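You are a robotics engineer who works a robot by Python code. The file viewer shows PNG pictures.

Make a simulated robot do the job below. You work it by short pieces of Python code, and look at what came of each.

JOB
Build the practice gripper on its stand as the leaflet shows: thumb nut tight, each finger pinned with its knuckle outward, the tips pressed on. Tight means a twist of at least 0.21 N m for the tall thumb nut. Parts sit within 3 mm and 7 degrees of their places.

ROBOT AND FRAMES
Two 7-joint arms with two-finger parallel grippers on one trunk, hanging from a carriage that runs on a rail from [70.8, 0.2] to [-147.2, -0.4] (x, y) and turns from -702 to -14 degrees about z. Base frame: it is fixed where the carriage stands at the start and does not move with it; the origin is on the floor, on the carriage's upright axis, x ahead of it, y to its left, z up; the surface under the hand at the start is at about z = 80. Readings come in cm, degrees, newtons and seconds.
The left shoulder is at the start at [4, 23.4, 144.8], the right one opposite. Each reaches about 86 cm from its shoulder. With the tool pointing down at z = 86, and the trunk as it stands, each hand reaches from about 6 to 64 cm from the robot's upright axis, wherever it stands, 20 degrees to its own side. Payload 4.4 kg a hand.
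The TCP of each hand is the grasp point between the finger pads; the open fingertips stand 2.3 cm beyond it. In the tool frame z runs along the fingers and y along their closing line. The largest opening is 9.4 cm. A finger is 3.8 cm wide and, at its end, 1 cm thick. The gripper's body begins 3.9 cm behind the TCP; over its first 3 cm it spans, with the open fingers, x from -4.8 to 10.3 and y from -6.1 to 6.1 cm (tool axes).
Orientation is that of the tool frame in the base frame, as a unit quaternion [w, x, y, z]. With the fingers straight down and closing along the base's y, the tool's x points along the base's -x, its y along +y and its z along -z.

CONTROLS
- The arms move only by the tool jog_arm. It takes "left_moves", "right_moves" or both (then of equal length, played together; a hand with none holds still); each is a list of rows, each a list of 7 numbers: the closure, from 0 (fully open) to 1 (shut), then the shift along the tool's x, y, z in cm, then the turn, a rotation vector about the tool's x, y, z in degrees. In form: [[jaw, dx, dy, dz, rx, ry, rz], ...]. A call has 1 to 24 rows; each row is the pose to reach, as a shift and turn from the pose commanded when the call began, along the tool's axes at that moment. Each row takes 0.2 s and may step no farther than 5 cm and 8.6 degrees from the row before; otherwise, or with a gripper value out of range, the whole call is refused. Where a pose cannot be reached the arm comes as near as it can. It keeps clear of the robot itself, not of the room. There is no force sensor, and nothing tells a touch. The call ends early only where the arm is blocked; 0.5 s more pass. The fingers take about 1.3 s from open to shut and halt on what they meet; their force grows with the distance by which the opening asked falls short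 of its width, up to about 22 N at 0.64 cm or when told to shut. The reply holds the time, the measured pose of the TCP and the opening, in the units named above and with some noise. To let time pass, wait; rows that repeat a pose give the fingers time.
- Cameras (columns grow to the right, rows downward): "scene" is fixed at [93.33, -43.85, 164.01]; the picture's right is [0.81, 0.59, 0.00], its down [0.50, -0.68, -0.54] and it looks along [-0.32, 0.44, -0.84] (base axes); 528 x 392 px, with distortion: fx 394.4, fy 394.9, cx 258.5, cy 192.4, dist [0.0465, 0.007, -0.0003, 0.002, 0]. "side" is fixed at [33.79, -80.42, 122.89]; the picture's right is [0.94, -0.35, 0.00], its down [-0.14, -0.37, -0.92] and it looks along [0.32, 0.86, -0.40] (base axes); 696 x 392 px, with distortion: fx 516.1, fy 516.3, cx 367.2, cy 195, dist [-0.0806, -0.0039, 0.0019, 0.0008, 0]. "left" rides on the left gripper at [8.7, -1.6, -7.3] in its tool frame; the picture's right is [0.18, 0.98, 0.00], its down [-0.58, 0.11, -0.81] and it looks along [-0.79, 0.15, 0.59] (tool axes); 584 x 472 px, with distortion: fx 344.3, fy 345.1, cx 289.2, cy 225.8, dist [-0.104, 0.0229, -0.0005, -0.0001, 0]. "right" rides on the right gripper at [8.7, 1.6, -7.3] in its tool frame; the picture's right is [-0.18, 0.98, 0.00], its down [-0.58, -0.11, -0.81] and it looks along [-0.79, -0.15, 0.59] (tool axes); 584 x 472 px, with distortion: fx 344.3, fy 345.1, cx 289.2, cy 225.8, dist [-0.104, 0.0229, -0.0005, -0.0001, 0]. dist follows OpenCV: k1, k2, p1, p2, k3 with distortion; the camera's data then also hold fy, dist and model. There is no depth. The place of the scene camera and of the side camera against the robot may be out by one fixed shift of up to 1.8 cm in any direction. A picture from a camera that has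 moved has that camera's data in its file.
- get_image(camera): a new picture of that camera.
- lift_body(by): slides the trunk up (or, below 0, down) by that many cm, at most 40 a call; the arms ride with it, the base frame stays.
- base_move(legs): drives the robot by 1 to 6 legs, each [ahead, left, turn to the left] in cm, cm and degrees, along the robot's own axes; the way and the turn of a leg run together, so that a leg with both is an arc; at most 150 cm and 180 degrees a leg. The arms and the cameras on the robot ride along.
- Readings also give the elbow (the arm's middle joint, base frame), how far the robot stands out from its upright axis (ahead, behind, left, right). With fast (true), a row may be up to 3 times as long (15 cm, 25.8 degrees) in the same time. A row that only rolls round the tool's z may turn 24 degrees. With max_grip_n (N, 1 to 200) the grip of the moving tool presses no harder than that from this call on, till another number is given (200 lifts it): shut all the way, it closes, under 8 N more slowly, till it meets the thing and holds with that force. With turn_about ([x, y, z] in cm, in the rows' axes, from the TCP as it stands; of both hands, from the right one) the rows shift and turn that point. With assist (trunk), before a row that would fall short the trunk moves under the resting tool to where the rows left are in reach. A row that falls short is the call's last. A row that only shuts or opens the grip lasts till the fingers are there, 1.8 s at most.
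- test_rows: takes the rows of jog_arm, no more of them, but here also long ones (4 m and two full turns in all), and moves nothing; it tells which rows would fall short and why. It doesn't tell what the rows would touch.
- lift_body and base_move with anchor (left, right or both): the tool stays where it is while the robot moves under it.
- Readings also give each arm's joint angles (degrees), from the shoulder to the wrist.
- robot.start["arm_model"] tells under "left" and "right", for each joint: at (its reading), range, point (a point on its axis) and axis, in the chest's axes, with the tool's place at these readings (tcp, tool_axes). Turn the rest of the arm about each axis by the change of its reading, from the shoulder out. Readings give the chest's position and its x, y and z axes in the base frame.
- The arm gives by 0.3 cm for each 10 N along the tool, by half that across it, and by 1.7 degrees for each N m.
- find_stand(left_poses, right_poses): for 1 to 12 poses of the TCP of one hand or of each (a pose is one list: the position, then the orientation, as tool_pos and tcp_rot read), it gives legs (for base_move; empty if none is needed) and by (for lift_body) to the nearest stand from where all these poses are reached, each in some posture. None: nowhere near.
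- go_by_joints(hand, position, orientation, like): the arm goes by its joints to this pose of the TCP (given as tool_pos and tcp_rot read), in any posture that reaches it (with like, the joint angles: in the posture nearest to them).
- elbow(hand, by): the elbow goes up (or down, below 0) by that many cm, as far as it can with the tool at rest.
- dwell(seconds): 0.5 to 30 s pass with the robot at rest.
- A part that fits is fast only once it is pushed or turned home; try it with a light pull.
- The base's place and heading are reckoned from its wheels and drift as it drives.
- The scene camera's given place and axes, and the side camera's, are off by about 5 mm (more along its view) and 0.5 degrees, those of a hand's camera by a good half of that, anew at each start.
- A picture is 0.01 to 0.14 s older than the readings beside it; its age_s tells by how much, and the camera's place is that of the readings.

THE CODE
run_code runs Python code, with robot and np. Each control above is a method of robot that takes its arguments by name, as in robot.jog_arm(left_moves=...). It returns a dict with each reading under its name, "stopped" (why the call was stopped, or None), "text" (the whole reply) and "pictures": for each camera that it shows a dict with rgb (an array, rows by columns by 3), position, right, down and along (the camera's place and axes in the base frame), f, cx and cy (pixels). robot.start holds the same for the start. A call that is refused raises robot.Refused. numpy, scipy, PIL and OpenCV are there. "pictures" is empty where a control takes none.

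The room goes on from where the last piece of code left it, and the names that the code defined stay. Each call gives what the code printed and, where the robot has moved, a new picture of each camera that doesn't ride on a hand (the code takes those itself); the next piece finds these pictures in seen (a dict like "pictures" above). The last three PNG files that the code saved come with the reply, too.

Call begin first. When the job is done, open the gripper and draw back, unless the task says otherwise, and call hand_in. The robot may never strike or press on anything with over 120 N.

Request:
begin()

```text
The code runs in /workdir/runs/start0.
clock: 0.0
left_tool_pos: [45.5, 21.68, 105.08]
left_tcp_rot: [0.0, 0.0, 1.0, 0.0]
left_finger_gap: 9.42
left_joint angles: [15.5, 15.4, -17.6, 105.0, 20.8, -114.4, 22.6]
left_elbow: [16.58, 32.23, 110.38]
right_tool_pos: [56.64, -25.49, 114.96]
right_tcp_rot: [0.001, -0.001, 1.0, 0.001]
right_finger_gap: 9.41
right_joint angles: [43.8, 29.9, -36.5, 89.1, 48.0, -109.3, 32.6]
right_elbow: [28.96, -40.35, 122.31]
trunk travel left (down, up): [-58.5, 18.5]
robot x, y, heading: [-0.01, -0.1, -0.1]
stands out: [61.9, 9.4, 39.4, 48.8]
chest position: [0.0, 0.04, 144.73]
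chest axes: [[1.0, 0.0, 0.0], [0.0, 1.0, 0.0], [0.0, 0.0, 1.0]]
at 0 s; pictures: scene, side
```

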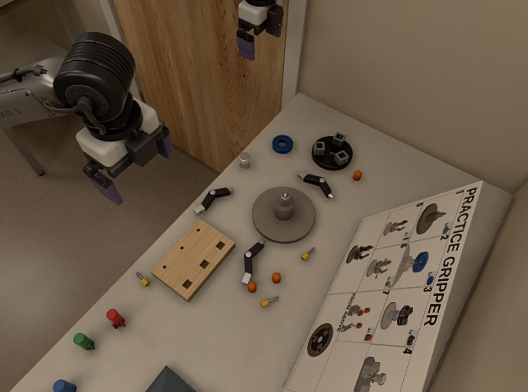

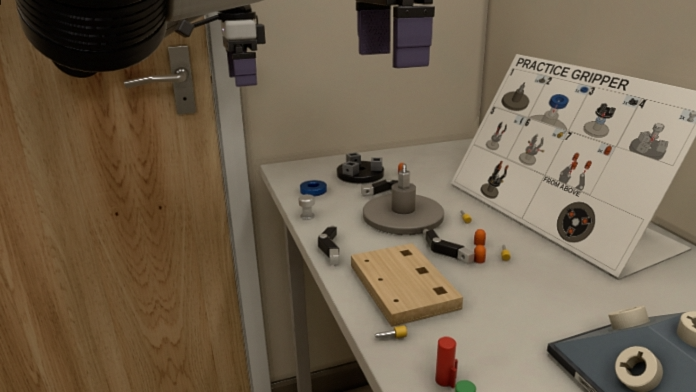

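```python
from PIL import Image
import cv2, json
print(robot.start.keys())
for k,v in robot.start.items():
    if k not in('pictures',): print(k, v)
for c in ['left','right']:
    r=robot.get_image(camera=c)
    print(r.keys())
    p=r['pictures'][c]
    print({k:v for k,v in p.items() if k!='rgb'})
    Image.fromarray(p['rgb']).save(c+'.png')
p=robot.start['pictures']['scene']
print({k:v for k,v in p.items() if k!='rgb'})
Image.fromarray(p['rgb']).resize((528*3,392*3),Image.LANCZOS).save('scene3.png')
```

```text
dict_keys(['stopped', 'text', 'clock', 'left_tool_pos', 'left_tcp_rot', 'left_finger_gap', 'left_joint angles', 'left_elbow', 'right_tool_pos', 'right_tcp_rot', 'right_finger_gap', 'right_joint angles', 'right_elbow', 'trunk travel left (down, up)', 'robot x, y, heading', 'stands out', 'chest position', 'chest axes', 'pictures', 'arm_model'])
stopped None
text clock: 0.0
left_tool_pos: [45.5, 21.68, 105.08]
left_tcp_rot: [0.0, 0.0, 1.0, 0.0]
left_finger_gap: 9.42
left_joint angles: [15.5, 15.4, -17.6, 105.0, 20.8, -114.4, 22.6]
left_elbow: [16.58, 32.23, 110.38]
right_tool_pos: [56.64, -25.49, 114.96]
right_tcp_rot: [0.001, -0.001, 1.0, 0.001]
right_finger_gap: 9.41
right_joint angles: [43.8, 29.9, -36.5, 89.1, 48.0, -109.3, 32.6]
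right_elbow: [28.96, -40.35, 122.31]
trunk travel left (down, up): [-58.5, 18.5]
robot x, y, heading: [-0.01, -0.1, -0.1]
stands out: [61.9, 9.4, 39.4, 48.8]
chest position: [0.0, 0.04, 144.73]
chest axes: [[1.0, 0.0, 0.0], [0.0, 1.0, 0.0], [0.0, 0.0, 1.0]]
clock 0.0
left_tool_pos [45.5, 21.68, 105.08]
left_tcp_rot [0.0, 0.0, 1.0, 0.0]
left_finger_gap 9.42
left_joint angles [15.5, 15.4, -17.6, 105.0, 20.8, -114.4, 22.6]
left_elbow [16.58, 32.23, 110.38]
right_tool_pos [56.64, -25.49, 114.96]
right_tcp_rot [0.001, -0.001, 1.0, 0.001]
right_finger_gap 9.41
right_joint angles [43.8, 29.9, -36.5, 89.1, 48.0, -109.3, 32.6]
right_elbow [28.96, -40.35, 122.31]
trunk travel left (down, up) [-58.5, 18.5]
robot x, y, heading [-0.01, -0.1, -0.1]
stands out [61.9, 9.4, 39.4, 48.8]
chest position [0.0, 0.04, 144.73]
chest axes [[1.0, 0.0, 0.0], [0.0, 1.0, 0.0], [0.0, 0.0, 1.0]]
arm_model {'left': {'at': [15.5, 15.35, -17.63, 105.04, 20.84, -114.36, 22.65], 'range': [[-66.0, 170.0], [-23.0, 147.0], [-147.0, 147.0], [2.0, 144.0], [-164.0, 164.0], [-115.0, 115.0], [-172.0, 172.0]], 'point': [[4.0, 16.14, 0.0], [4.0, 23.44, 0.0], [6.89, 26.41, -10.44], [16.59, 32.44, -34.24], [26.89, 29.35, -32.61], [45.49, 21.58, -23.48], [45.49, 21.58, -28.98]], 'axis': [[0.0, -1.0, 0.0], [0.9636, 0.0, 0.2672], [-0.2577, -0.2648, 0.9292], [-0.2245, -0.919, -0.3241], [-0.8407, 0.3508, -0.4124], [-0.3851, -0.9229, 0.0], [0.0, 0.0, 1.0]], 'slides': [False, False, False, False, False, False, False], 'tcp': [45.49, 21.58, -39.68], 'tool_axes': [[-1.0, 0.0, 0.0], [0.0, 1.0, 0.0], [0.0, 0.0, -1.0]]}, 'right': {'at': [43.75, 29.91, -36.52, 89.1, 47.95, -109.35, 32.56], 'range': [[-66.0, 170.0], [-23.0, 147.0], [-147.0, 147.0], [2.0, 144.0], [-164.0, 164.0], [-115.0, 115.0], [-172.0, 172.0]], 'point': [[4.0, -16.14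, 0.0], [4.0, -23.43, 0.0], [10.73, -29.04, -7.03], [28.91, -40.49, -22.38], [39.02, -36.79, -20.9], [56.62, -25.54, -13.57], [56.62, -25.55, -19.07]], 'axis': [[0.0, -1.0, 0.0], [-0.7224, 0.0, -0.6915], [0.5994, -0.4986, -0.6262], [0.1528, -0.6966, 0.701], [0.7951, 0.5079, 0.3315], [0.5382, -0.8428, 0.0006], [0.0004, -0.0004, -1.0]], 'slides': [False, False, False, False, False, False, False], 'tcp': [56.63, -25.55, -29.77], 'tool_axes': [[-1.0, 0.0, -0.0004], [0.0, 1.0, -0.0004], [0.0004, -0.0004, -1.0]]}}
dict_keys(['stopped', 'text', 'taken', 'pictures'])
{'position': array([ 36.77,  19.83, 112.22]), 'right': array([-1.851e-01,  9.827e-01, -7.000e-04]), 'down': array([0.582 , 0.1102, 0.8057]), 'along': array([ 0.7918,  0.1487, -0.5924]), 'f': 344.3, 'cx': 289.2, 'cy': 225.8, 'fy': 345.1, 'dist': array([-1.04e-01,  2.29e-02, -5.00e-04, -1.00e-04,  0.00e+00]), 'model': 'radial', 'age_s': 0.125}
dict_keys(['stopped', 'text', 'taken', 'pictures'])
{'position': array([ 47.99, -23.97, 122.27]), 'right': array([ 1.823e-01,  9.832e-01, -2.000e-04]), 'down': array([ 0.5796, -0.1073,  0.8078]), 'along': array([ 0.7943, -0.1474, -0.5894]), 'f': 344.3, 'cx': 289.2, 'cy': 225.8, 'fy': 345.1, 'dist': array([-1.04e-01,  2.29e-02, -5.00e-04, -1.00e-04,  0.00e+00]), 'model': 'radial', 'age_s': 0.099}
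{'position': array([ 93.33, -43.85, 164.01]), 'right': array([0.8067, 0.5909, 0.    ]), 'down': array([ 0.4955, -0.6765, -0.5449]), 'along': array([-0.322 ,  0.4396, -0.8385]), 'f': 394.4, 'cx': 258.5, 'cy': 192.4, 'fy': 394.9, 'dist': array([ 0.0465,  0.007 , -0.0003,  0.002 ,  0.    ]), 'model': 'radial', 'age_s': 0.102}
at 0 s; pictures: left.png, right.png, scene3.png
```

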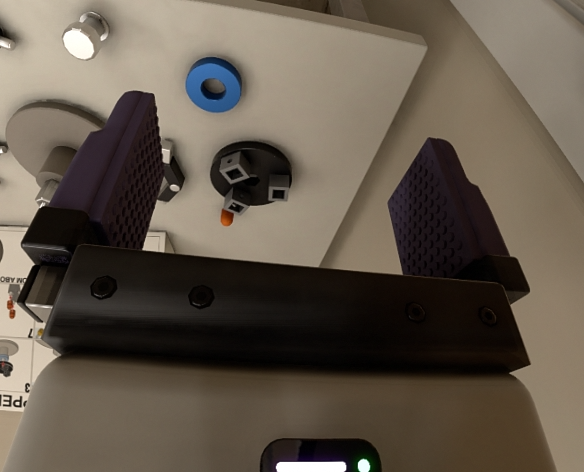

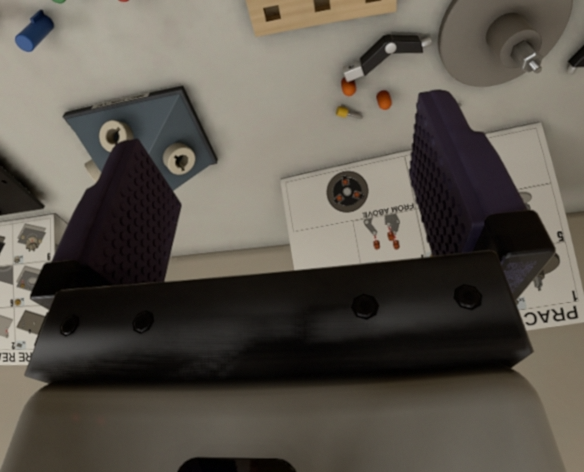

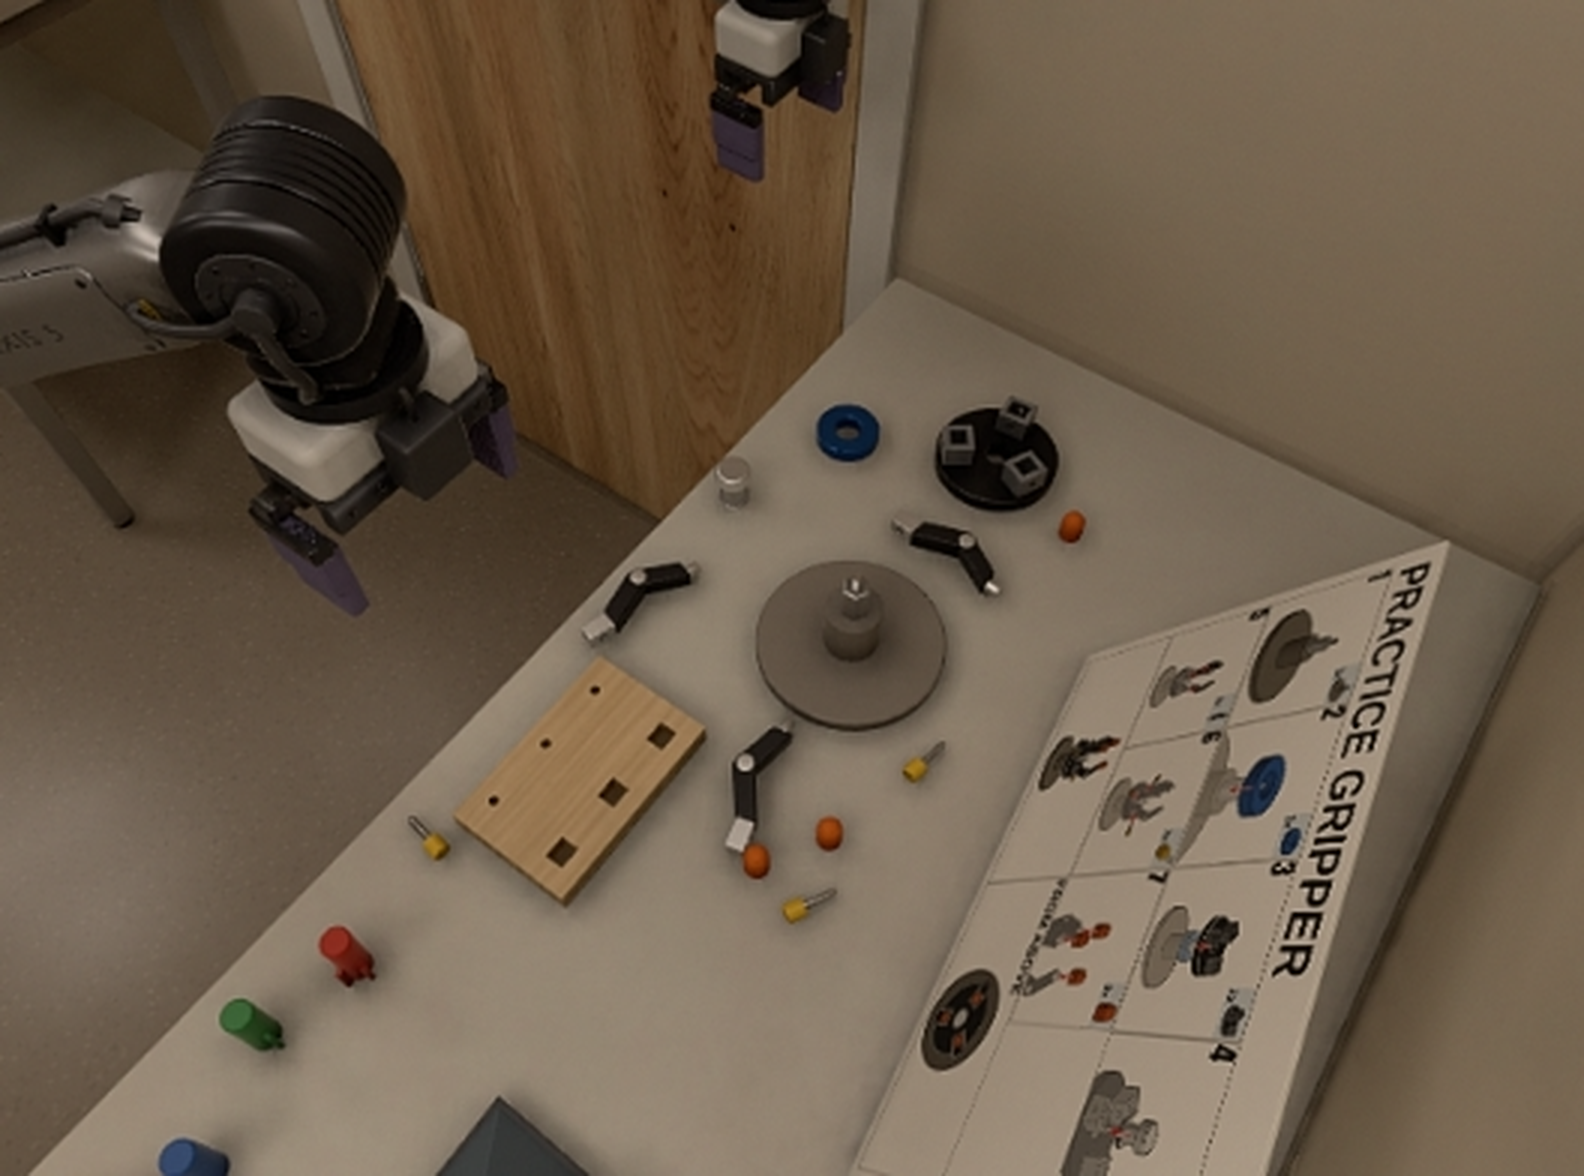

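```python
import numpy as np, cv2, time
from scipy.spatial.transform import Rotation as Rot
from PIL import Image, ImageDraw
np.set_printoptions(precision=3, suppress=True, linewidth=160)
def q2R(q): return Rot.from_quat([q[1],q[2],q[3],q[0]]).as_matrix()
def R2q(R):
    q=Rot.from_matrix(R).as_quat(); return [float(q[3]),float(q[0]),float(q[1]),float(q[2])]
def Kd(p):
    return np.array([[p['f'],0,p['cx']],[0,p.get('fy',p['f']),p['cy']],[0,0,1.]]), np.array(p.get('dist',np.zeros(5)),float)
def camR(p): return np.stack([p['right'],p['down'],p['along']],1)
def ray(p,uv):
    K,d=Kd(p)
    n=cv2.undistortPointsIter(np.array([[uv]],float),K,d,None,None,(cv2.TERM_CRITERIA_COUNT|cv2.TERM_CRITERIA_EPS,50,1e-9))[0,0]
    v=camR(p)@np.array([n[0],n[1],1.]); return np.array(p['position'],float), v/np.linalg.norm(v)
def onz(p,uv,z):
    o,v=ray(p,uv); return o+v*(z-o[2])/v[2]
def proj(p,X):
    X=np.atleast_2d(np.array(X,float)); K,d=Kd(p)
    Xc=(X-p['position'])@camR(p)
    uv,_=cv2.projectPoints(Xc,np.zeros(3),np.zeros(3),K,d); return uv[:,0,:]
def tri(obs):
    A=np.zeros((3,3));b=np.zeros(3);rs=[]
    for p,uv in obs:
        o,v=ray(p,uv);M=np.eye(3)-np.outer(v,v);A+=M;b+=M@o;rs.append((o,M))
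    X=np.linalg.solve(A,b); return X,[round(float(np.linalg.norm(M@(X-o))),3) for o,M in rs]
S0=robot.start['pictures']['scene']; D0=robot.start['pictures']['side']
pts={'blue':((283,144),(313,187)),'nut':((244.5,157),(306,200)),'post':((285,195),(404,168)),'tipA':((357,175),(402,167)),
'pinL':((145,282),(400,332)),'tipB':((252,287),(480,253)),'tipC':((276,278),(480,237)),'pin2':((305,256),(467,218)),'pin3':((265,303),(506,255))}
for k,(a,b) in pts.items(): print(k,tri([(S0,a),(D0,b)]))
for k,uv in {'corner':(299,93),'leafTL':(482,181),'leafBL':(362,219),'leafBR':(286,390)}.items(): print(k,onz(S0,uv,80))
print(tri([(S0,(482,181)),(D0,(517,55))]),tri([(S0,(362,219)),(D0,(452,183))]),tri([(S0,(286,390)),(D0,(620,275))]),tri([(S0,(299,93)),(D0,(262,165))]))
Image.fromarray(D0['rgb']).resize((696*2,392*2),Image.LANCZOS).save('side2.png')
```

```text
blue (array([57.948, 15.515, 82.222]), [0.142, 0.142])
nut (array([53.623,  4.311, 84.684]), [0.024, 0.024])
post (array([70.192, -2.487, 90.993]), [0.235, 0.235])
tipA (array([78.955, 17.494, 83.172]), [0.216, 0.216])
pinL (array([ 55.72 , -33.774,  82.311]), [0.134, 0.134])
tipB (array([ 74.983, -21.201,  82.811]), [0.224, 0.224])
tipC (array([ 77.925, -16.516,  82.734]), [0.243, 0.243])
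pin2 (array([80.2  , -8.375, 82.2  ]), [0.133, 0.133])
pin3 (array([ 79.126, -22.212,  82.181]), [0.162, 0.162])
corner [49.784 36.286 80.   ]
leafTL [104.847  36.529  80.   ]
leafBL [85.831  8.811 80.   ]
leafBR [ 91.678 -32.819  80.   ]
(array([100.977,  10.085, 107.752]), [0.107, 0.107]) (array([85.954,  7.518, 82.205]), [0.103, 0.103]) (array([ 91.761, -33.154,  82.105]), [0.071, 0.071]) (array([50.582, 34.82 , 81.535]), [0.002, 0.002])
at 0 s; pictures: side2.png
```

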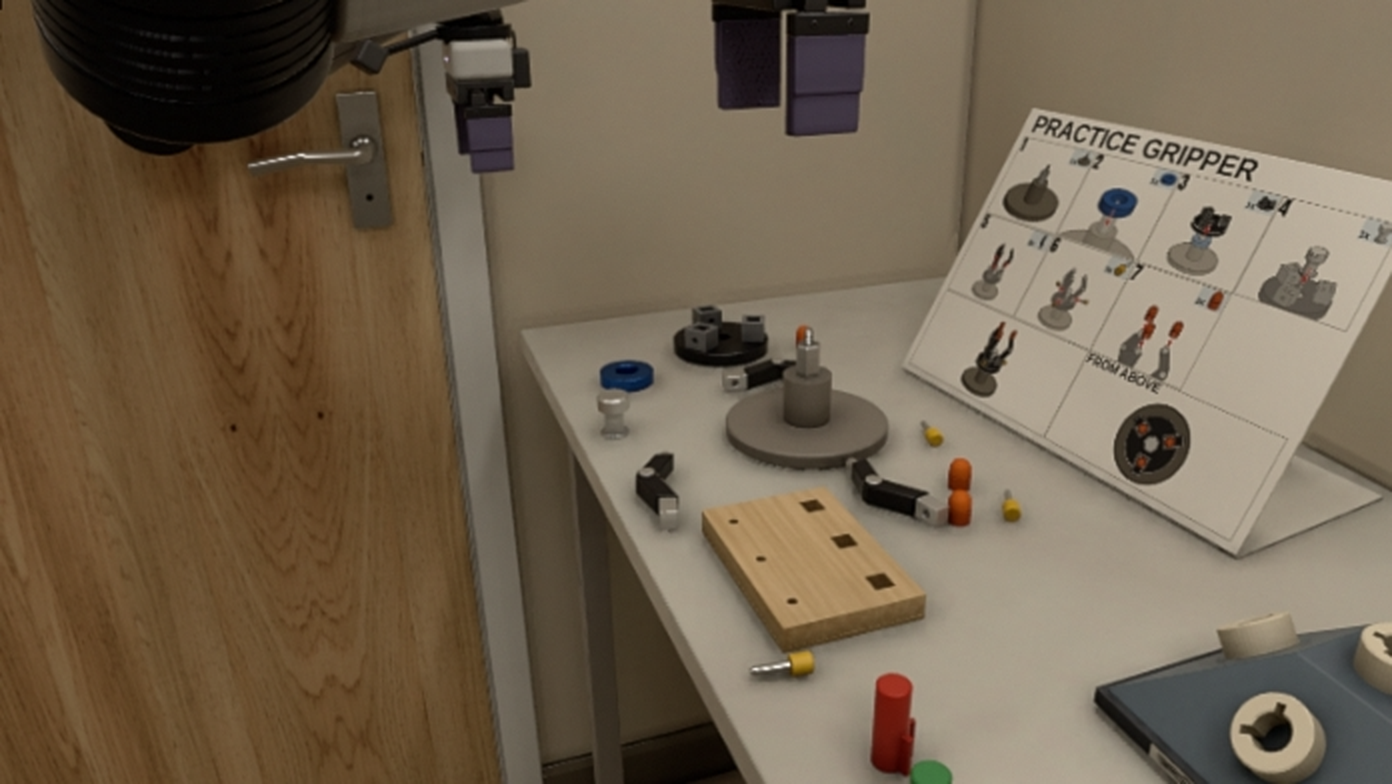

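```python
print(tri([(S0,(665/3,192/3)),(D0,(233/2,427/2))]),tri([(S0,(733/3,228/3)),(D0,(320/2,414/2))]))
print(onz(S0,(1540/3,582/3),81.4), onz(S0,(30/3,1176/3),81.4))
class St: pass
G=St(); G.last=robot.start; G.cmd={}; G.jaw={'left':0.,'right':0.}
def meas(h,r=None):
    r=r or G.last
    return np.array(r[h+'_tool_pos'],float), q2R(r[h+'_tcp_rot'])
def sync(h=None):
    for k in ([h] if h else ['left','right']): G.cmd[k]=meas(k)
sync()
def upd(r):
    if 'left_tool_pos' in r: G.last=r
    if r.get('stopped'): print('STOPPED:',r['stopped'])
    return r
def Rdown(yaw=0,tilt=0,roll=0):
    # yaw: about base z; tilt>0: fingers point forward (away from the camera side); roll: about the heading axis
    R0=np.diag([-1.,1,-1])
    return Rot.from_euler('z',yaw,degrees=True).as_matrix()@Rot.from_euler('x',roll,degrees=True).as_matrix()@Rot.from_euler('y',-tilt,degrees=True).as_matrix()@R0
def mkrows(h,P,R,jaw=None,step=3.0,astep=7.5,start=None):
    p0,R0=start or G.cmd[h]
    d=R0.T@(np.array(P,float)-p0); rv=Rot.from_matrix(R0.T@R).as_rotvec(degrees=True)
    n=max(1,int(np.ceil(max(np.linalg.norm(d)/step,np.linalg.norm(rv)/astep)-1e-9)))
    j=G.jaw[h] if jaw is None else jaw
    return [[float(j)]+list(map(float,d*(i+1)/n))+list(map(float,rv*(i+1)/n)) for i in range(n)]
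def rowpose(p0,R0,row):
    return p0+R0@np.array(row[1:4]), R0@Rot.from_rotvec(row[4:7],degrees=True).as_matrix()
def status(h):
    p,R=meas(h); pc,Rc=G.cmd[h]
    e=Rot.from_matrix(R@Rc.T).as_rotvec(degrees=True)
    print(h,'pos',p,'err',p-pc,'aerr',e.round(2),'gap',G.last[h+'_finger_gap'],'q',G.last[h+'_joint angles'],'elb',G.last[h+'_elbow'],'t',G.last['clock'])
def move(h,P=None,R=None,jaw=None,step=3.0,astep=7.5,quiet=False,**kw):
    P=G.cmd[h][0].copy() if P is None else np.array(P,float); R=G.cmd[h][1].copy() if R is None else R
    while True:
        rows=mkrows(h,P,R,jaw,step,astep); more=len(rows)>24; rows=rows[:24]
        r=upd(robot.jog_arm(**{h+'_moves':rows},**kw))
        G.jaw[h]=rows[-1][0]
        G.cmd[h]=rowpose(*G.cmd[h],rows[-1])
        if r.get('stopped'):
            print(r['text']); sync(h); status(h); return False
        if not more: break
    if not quiet: status(h)
    return True
def test(h,P,R):
    rows=mkrows(h,P,R,step=1000,astep=1000)
    r=robot.test_rows(**{h+'_moves':rows}); print(r['text']); return r
def pic(c):
    return robot.get_image(camera=c)['pictures'][c]
def save(p,name,box=None,s=2,rot=False,gamma=1.0):
    im=p['rgb'] if isinstance(p,dict) else p
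    if gamma!=1: im=(255*(im/255.)**gamma).astype(np.uint8)
    im=Image.fromarray(im)
    if box: im=im.crop(box)
    im=im.resize((int(im.width*s),int(im.height*s)),Image.BICUBIC)
    if rot: im=im.rotate(180)
    im.save(name+'.png')
test('right',[72,-12,108],Rdown(10,25))
r=robot.find_stand(right_poses=[[80,-8,84]+R2q(Rdown()),[55,-34,84]+R2q(Rdown()),[70,-2,100]+R2q(Rdown())],left_poses=[[80,18,84]+R2q(Rdown()),[53,4,84]+R2q(Rdown()),[70,-2,100]+R2q(Rdown())]); print(r)
```

```text
(array([16.473, 39.377, 72.598]), [0.064, 0.064]) (array([26.354, 39.341, 72.581]), [0.074, 0.074])
[111.933  35.731  81.4  ] [ 50.505 -62.933  81.4  ]
every row is in reach
{'stopped': None, 'text': 'legs: [[29.7, 0.09, 0.0]]\nby: -20.0', 'legs': [[29.7, 0.09, 0.0]], 'by': -20.0, 'pictures': {}}
at 0 s; pictures: scene, side
```

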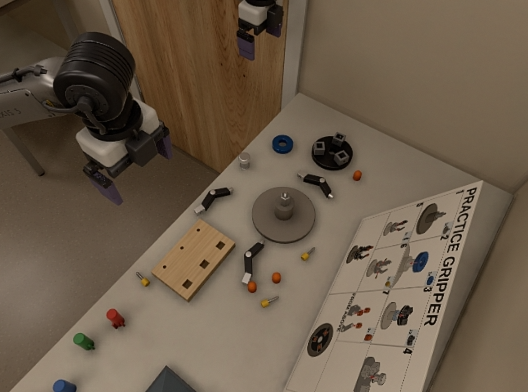

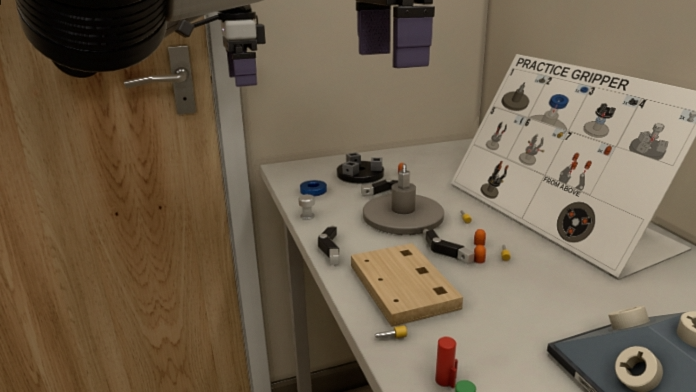

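```python
o,v=ray(D0,(182,76)); print('handle',o+v*(39.3-o[1])/v[1]); o,v=ray(D0,(125,82)); print(o+v*(35-o[1])/v[1])
move('right',[72,-16,112],Rdown(15,25))
p=pic('right'); save(p,'a',rot=True,s=2)
```

```text
handle [ 35.267  39.3   102.823]
[ 23.727  35.    103.254]
right pos [ 71.94 -16.05 111.86] err [-0.06 -0.05 -0.14] aerr [-0.05  0.42 -0.17] gap 9.41 q [54.8, 14.5, -45.1, 58.1, 38.0, -72.2, 12.7] elb [35.68, -30.71, 125.48] t 1.8
at 2 s; pictures: scene, side, a.png
```

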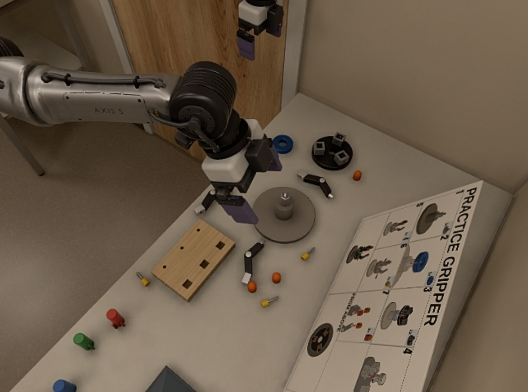

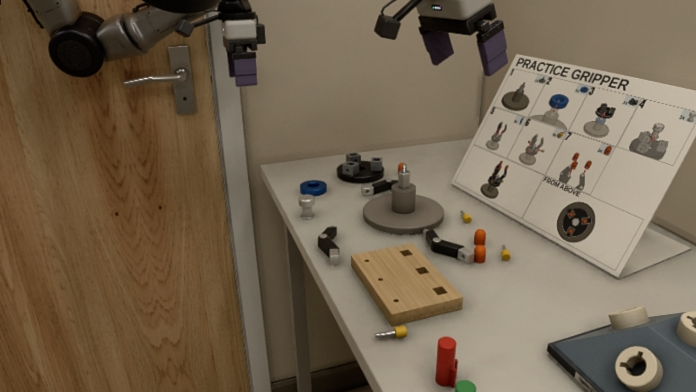

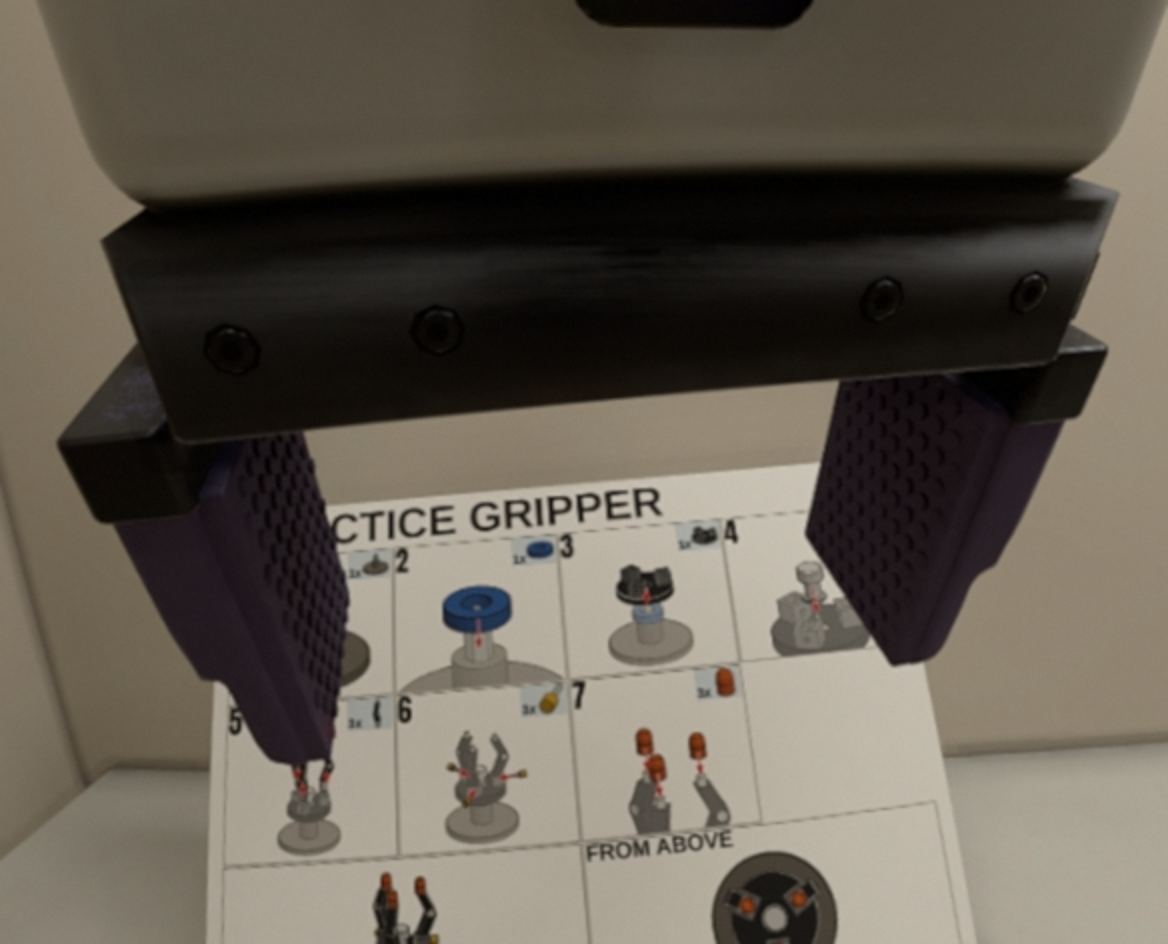

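```python
move('right',[55,-12,112],Rdown(15,20))
r=upd(robot.base_move(legs=[[0,0,-20]])); print(r['text']); sync()
```

```text
right pos [ 54.99 -12.19 112.11] err [-0.01 -0.19  0.11] aerr [-0.16  0.01 -0.21] gap 9.41 q [38.7, 23.4, -46.6, 100.1, 33.3, -92.7, 33.2] elb [27.76, -36.27, 118.53] t 3.6
clock: 4.9
left_tool_pos: [50.22, 4.34, 105.05]
left_tcp_rot: [-0.001, 0.175, 0.985, 0.001]
left_finger_gap: 9.42
left_joint angles: [15.5, 15.3, -17.7, 104.9, 20.8, -114.3, 22.7]
left_elbow: [26.68, 24.6, 110.58]
right_tool_pos: [47.31, -30.46, 112.06]
right_tcp_rot: [0.172, 0.047, 0.984, -0.009]
right_finger_gap: 9.41
right_joint angles: [38.8, 23.4, -46.6, 100.1, 33.5, -92.7, 33.1]
right_elbow: [13.62, -43.23, 118.65]
trunk travel left (down, up): [-58.5, 18.5]
robot x, y, heading: [0.13, 0.09, -20.1]
stands out: [58.8, 9.4, 39.3, 44.3]
chest position: [-0.1, -0.18, 144.76]
chest axes: [[0.9384, -0.3455, 0.0], [0.3455, 0.9384, -0.0006], [0.0002, 0.0006, 1.0]]
at 5 s; pictures: scene, side
```

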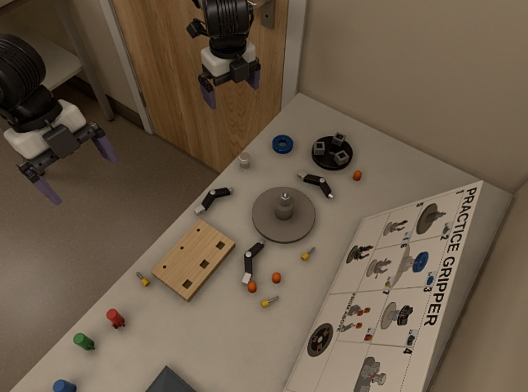

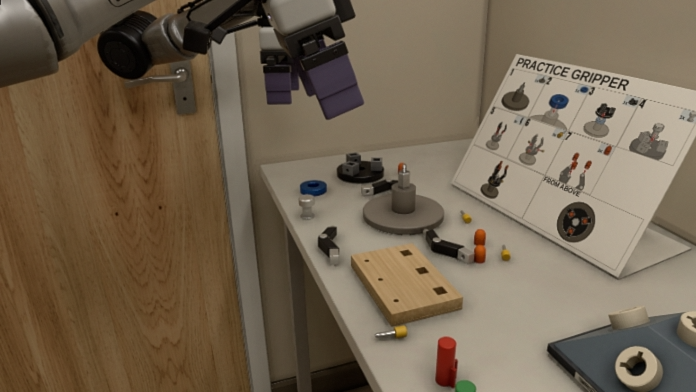

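```python
a=np.radians(20.1)
r=upd(robot.base_move(legs=[[24*np.cos(a),24*np.sin(a),0]])); print(r['text']); sync()
p=pic('left'); save(p,'a',rot=True,s=2)
```

```text
clock: 7.0
left_tool_pos: [74.35, 4.61, 104.99]
left_tcp_rot: [0.0, 0.176, 0.984, 0.0]
left_finger_gap: 9.42
left_joint angles: [15.5, 15.3, -17.6, 105.0, 20.8, -114.3, 22.6]
left_elbow: [51.02, 24.87, 110.62]
right_tool_pos: [71.55, -30.36, 112.01]
right_tcp_rot: [0.172, 0.047, 0.984, -0.01]
right_finger_gap: 9.41
right_joint angles: [38.8, 23.4, -46.6, 100.0, 33.4, -92.8, 33.2]
right_elbow: [37.63, -43.49, 118.68]
trunk travel left (down, up): [-58.5, 18.5]
robot x, y, heading: [24.01, -0.08, -20.4]
stands out: [58.8, 9.4, 39.4, 44.2]
chest position: [24.05, 0.05, 144.76]
chest axes: [[0.9382, -0.3461, 0.0001], [0.3461, 0.9382, 0.0], [-0.0001, 0.0001, 1.0]]
at 7 s; pictures: scene, side, a.png
```

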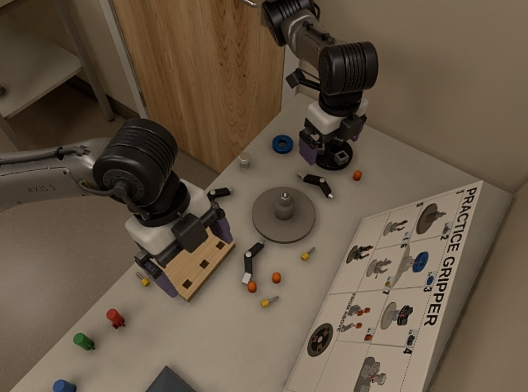

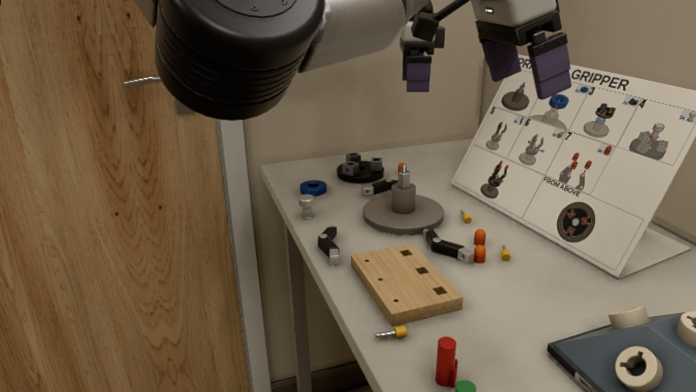

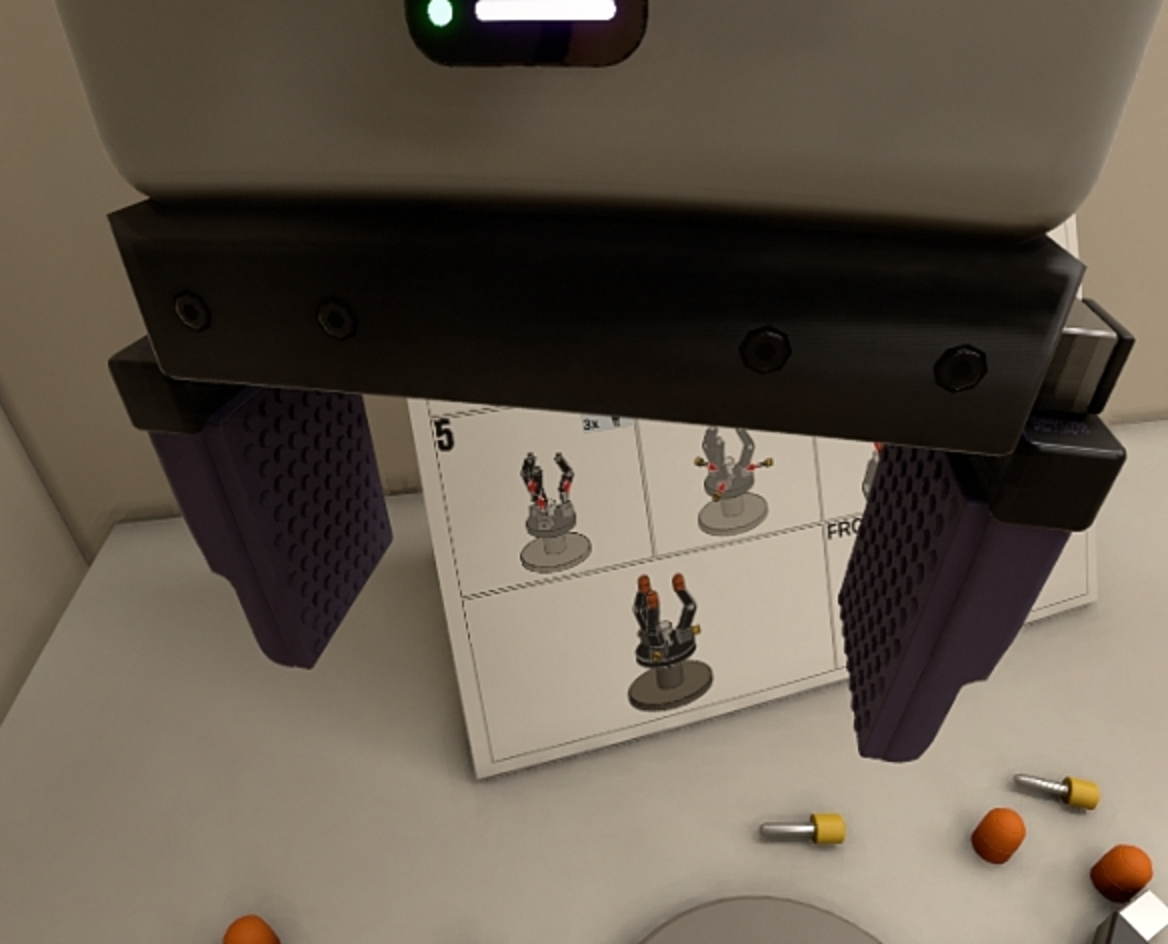

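```python
move('right',[58,-38,110],Rdown(-10,10))
LP=[]
move('left',[86,-2,107],Rdown(-5,28))
p=pic('left'); LP.append(p); save(p,'a',box=(60,0,520,260),rot=True,s=3)
move('left',[88,-18,107],Rdown(-12,28))
p=pic('left'); LP.append(p); save(p,'b',box=(60,0,520,260),rot=True,s=3)
```

```text
right pos [ 57.9  -37.89 110.03] err [-0.1   0.11  0.03] aerr [-0.08 -0.36 -0.03] gap 9.41 q [25.3, 41.0, -38.6, 116.5, 43.0, -97.4, 36.4] elb [25.71, -50.31, 119.34] t 8.6
left pos [ 85.87  -1.99 107.17] err [-0.13  0.01  0.17] aerr [ 0.09  0.2  -0.06] gap 9.42 q [24.4, 9.4, -20.7, 92.2, 1.3, -89.0, 34.7] elb [54.56, 19.12, 112.18] t 10.0
left pos [ 87.82 -18.15 106.95] err [-0.18 -0.15 -0.05] aerr [-0.07 -0.04 -0.08] gap 9.42 q [39.1, -5.5, -27.4, 64.5, -3.1, -78.9, 35.9] elb [58.29, 6.86, 117.73] t 11.7
at 12 s; pictures: scene, side, a.png, b.png
```

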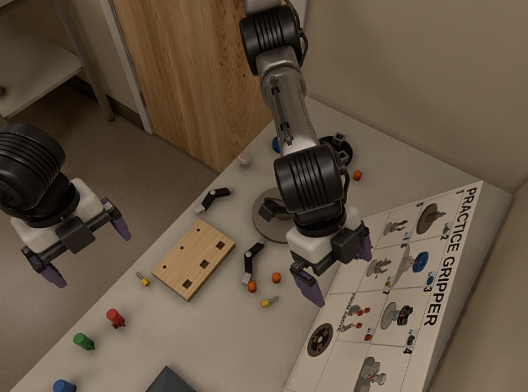

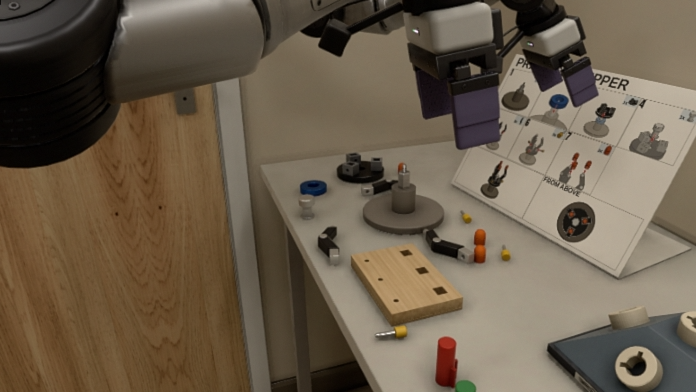

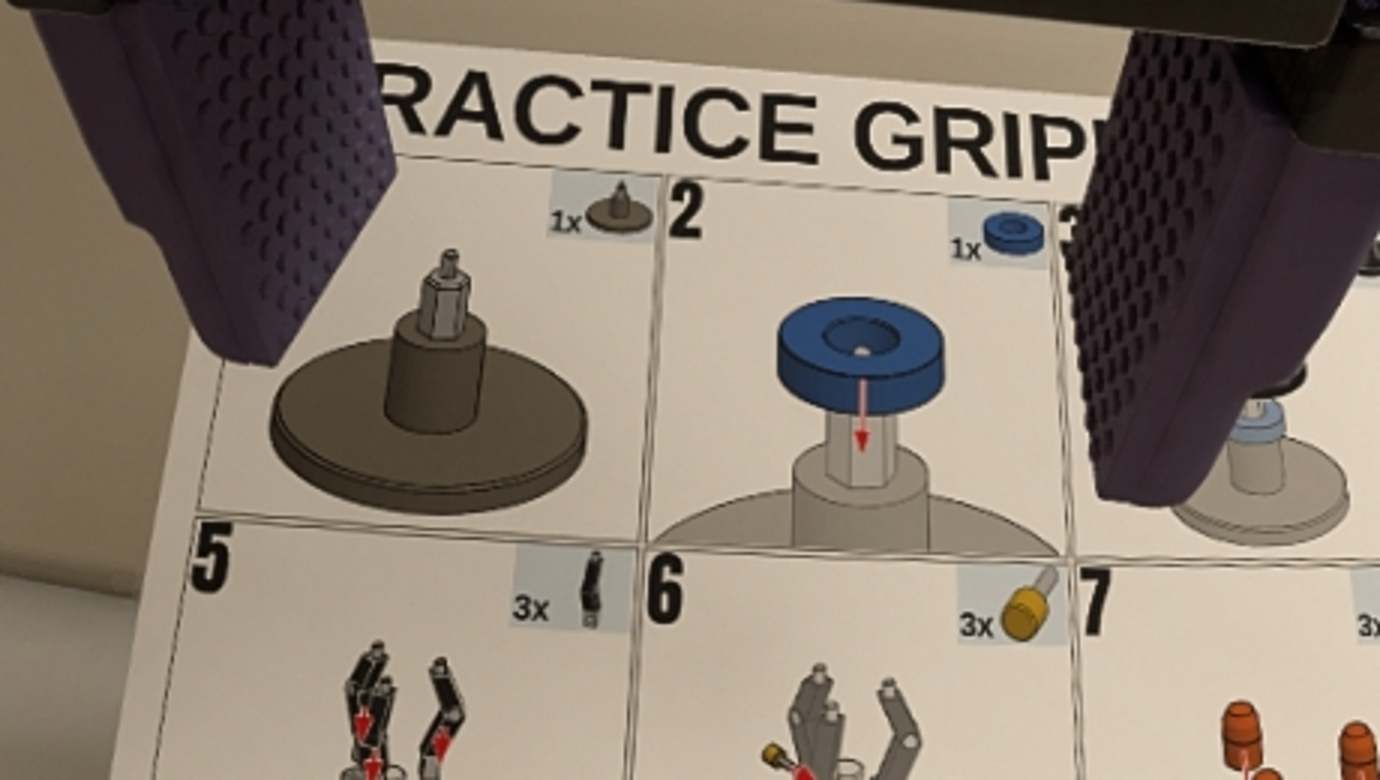

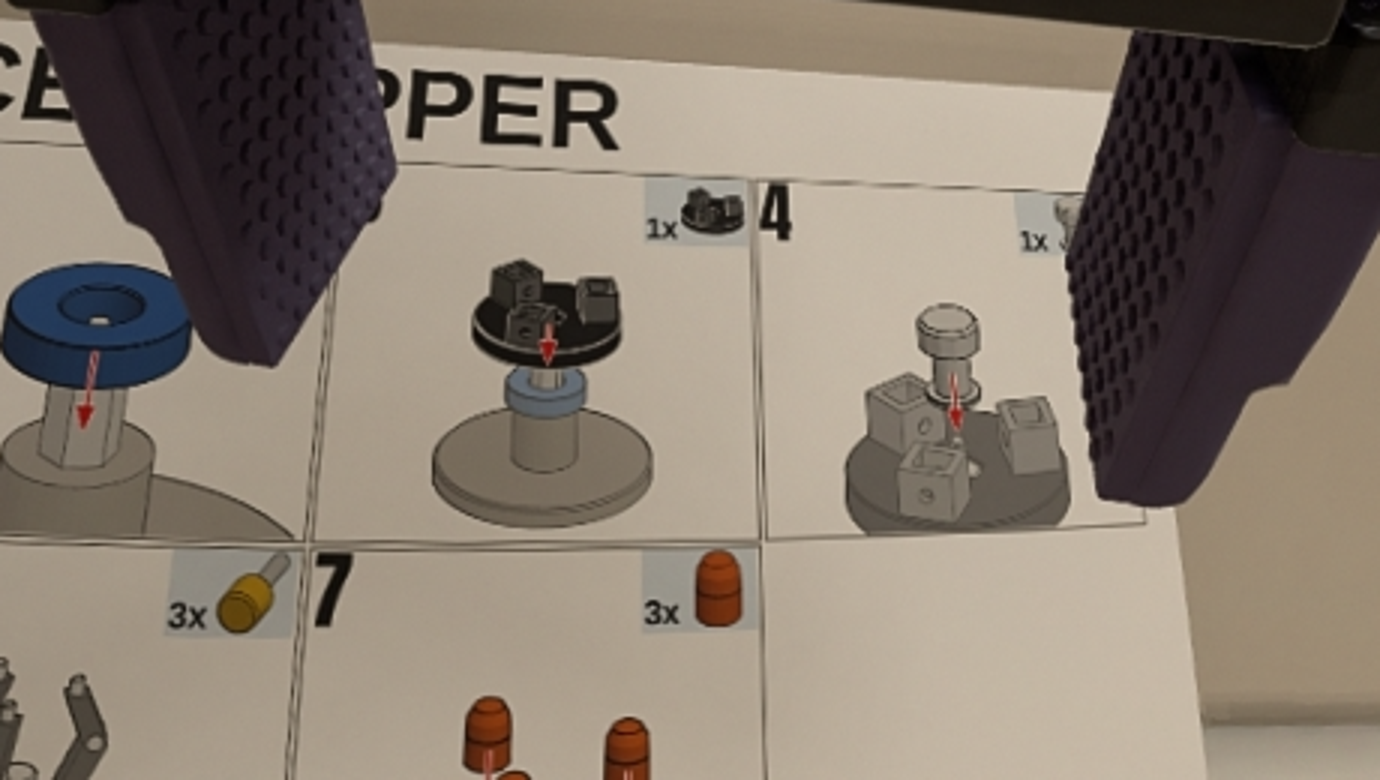

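```python
move('left',[84,-18,99],Rdown(-12,15))
p=pic('left'); LP.append(p); save(p,'a',box=(60,0,520,260),rot=True,s=3)
move('left',[83,-4,102],Rdown(-8,15))
p=pic('left'); LP.append(p); save(p,'b',box=(60,0,520,260),rot=True,s=3)
```

```text
left pos [ 83.93 -18.04  99.16] err [-0.07 -0.04  0.16] aerr [ 0.06 -0.03  0.08] gap 9.42 q [37.3, -8.2, -25.7, 53.9, 0.7, -78.5, 34.7] elb [56.78, 5.85, 117.21] t 12.7
left pos [ 82.85  -4.16 102.06] err [-0.15 -0.16  0.06] aerr [-0.08 -0.08 -0.22] gap 9.42 q [24.5, 6.1, -21.1, 84.5, 6.2, -92.7, 31.8] elb [54.02, 17.37, 112.18] t 14.1
at 14 s; pictures: scene, side, a.png, b.png
```

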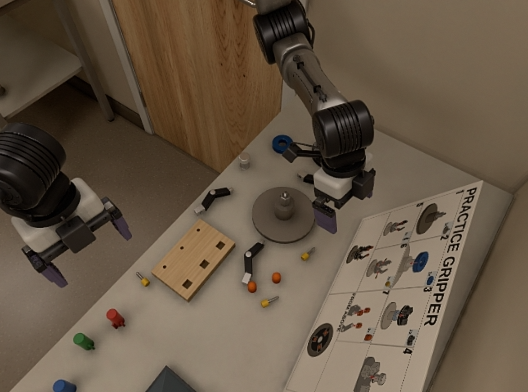

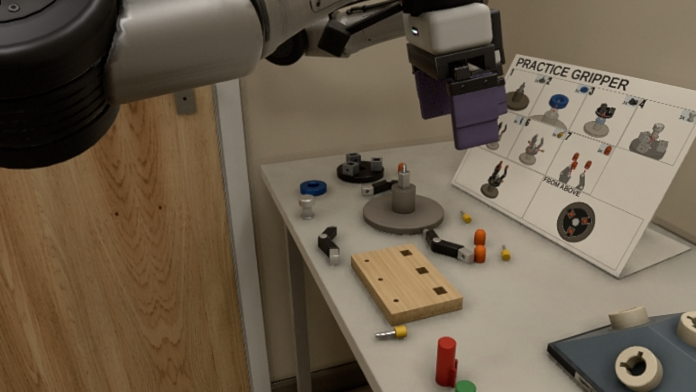

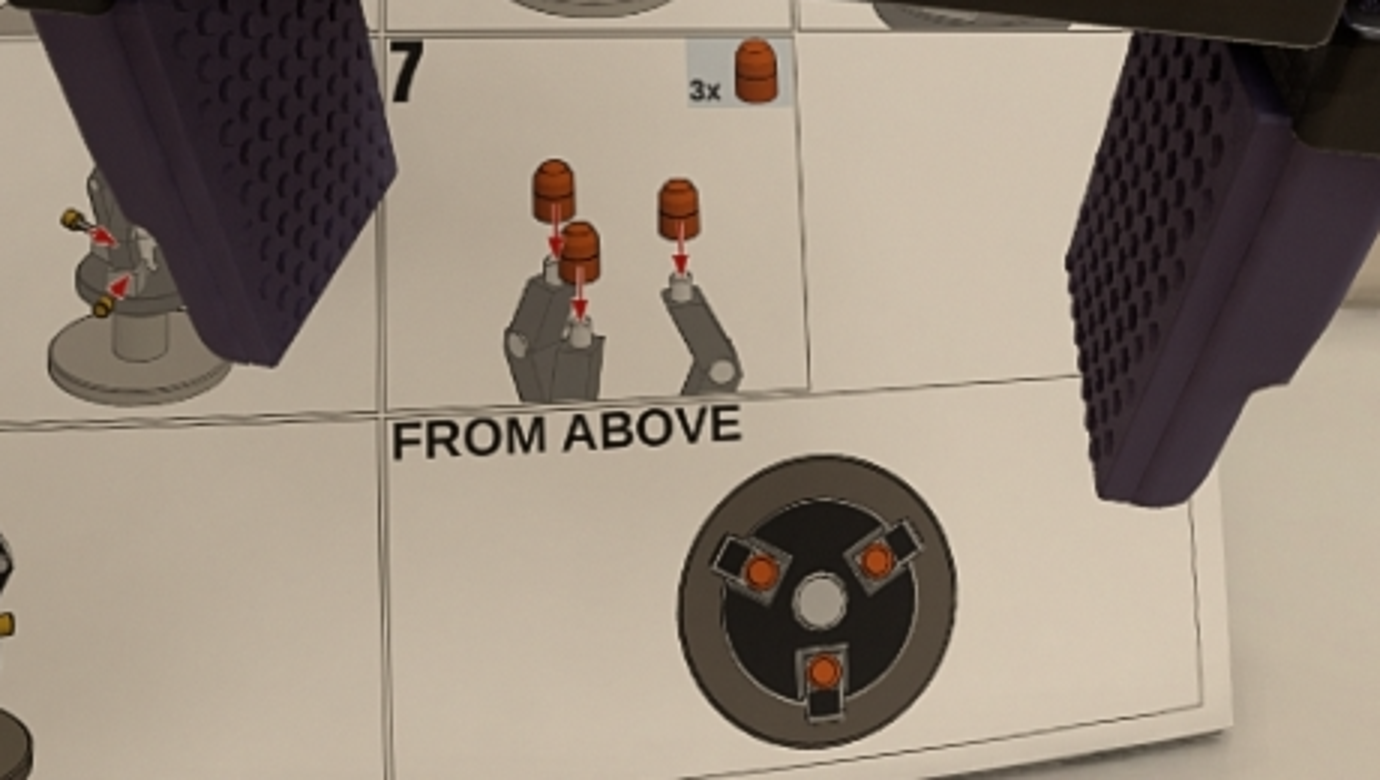

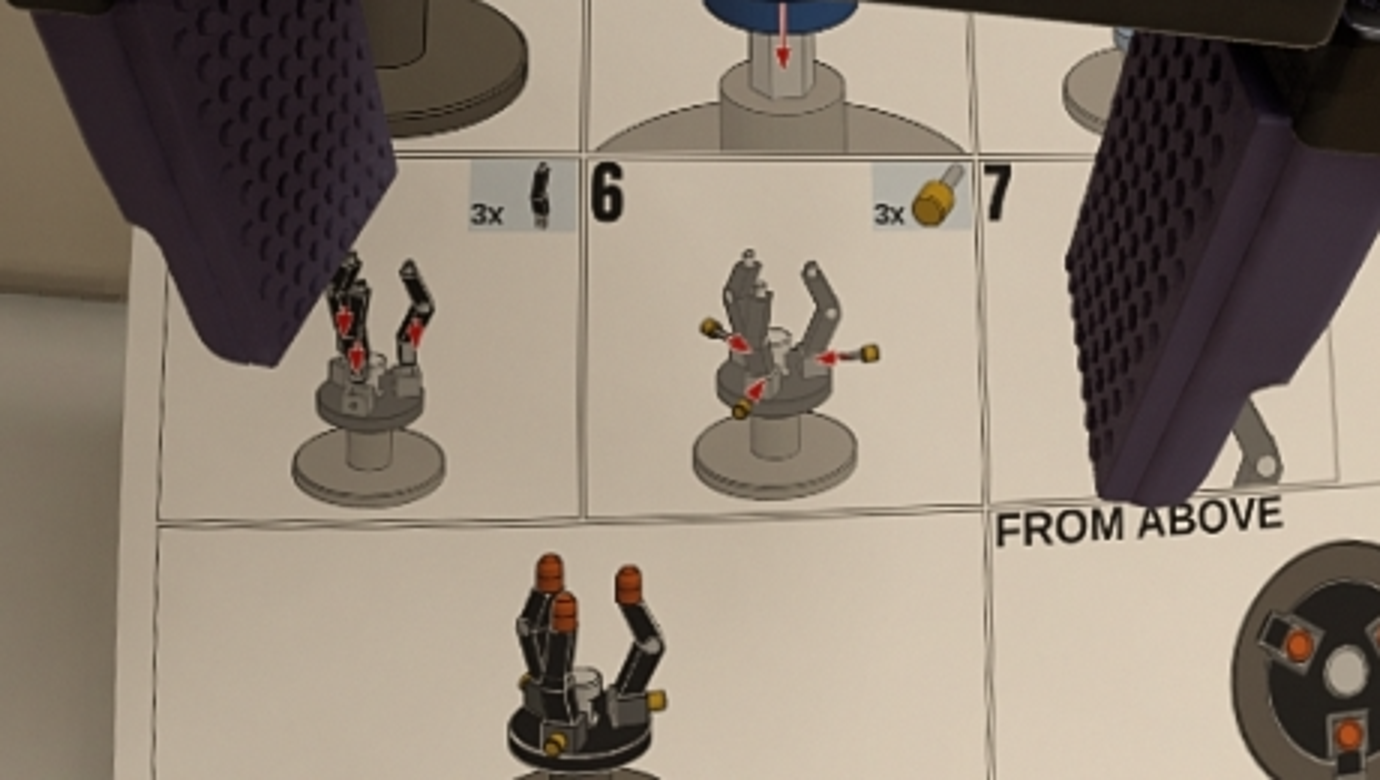

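```python
SV=[]
def snap(c,n=1):
    ps=[pic(c) for i in range(n)]
    p=dict(ps[-1])
    if n>1:
        p['rgb']=np.mean([q['rgb'].astype(float) for q in ps],0).round().astype(np.uint8)
        p['position']=np.mean([q['position'] for q in ps],0)
        R=Rot.from_matrix([camR(q) for q in ps]).mean().as_matrix()
        p['right'],p['down'],p['along']=R[:,0],R[:,1],R[:,2]
        p['sd']=np.std([q['position'] for q in ps],0)
    p['cam']=c
    return p
move('left',[66,-2,102],Rdown(-8,0))
for i in range(4):
    p=pic('left'); print(p['position'],p['along'],p['right'])
p=snap('left',3); SV.append(p); save(p,'a',box=(0,0,584,280),rot=True,s=2.5)
move('left',[60,12,98],Rdown(0,-5))
p=snap('left',3); SV.append(p); save(p,'b',box=(0,0,584,280),rot=True,s=2.5)
```

```text
left pos [ 65.75  -1.98 102.14] err [-0.25  0.02  0.14] aerr [ 0.1  -0.24 -0.02] gap 9.42 q [7.1, 4.7, -22.6, 109.2, 7.4, -113.8, 37.2] elb [43.74, 19.58, 107.88] t 15.8
[ 56.87  -2.59 109.28] [ 0.808  0.036 -0.588] [-0.044  0.999  0.002]
[ 56.87  -2.59 109.28] [ 0.808  0.036 -0.588] [-0.044  0.999  0.002]
[ 56.87  -2.59 109.28] [ 0.808  0.036 -0.588] [-0.044  0.999  0.002]
[ 56.87  -2.59 109.28] [ 0.808  0.036 -0.588] [-0.044  0.999  0.002]
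left pos [59.96 11.97 98.11] err [-0.04 -0.03  0.11] aerr [-0.35  0.04 -0.1 ] gap 9.42 q [-11.8, 14.5, -9.4, 120.0, 15.8, -109.1, 36.8] elb [34.63, 30.4, 108.72] t 17.5
at 18 s; pictures: scene, side, a.png, b.png
```

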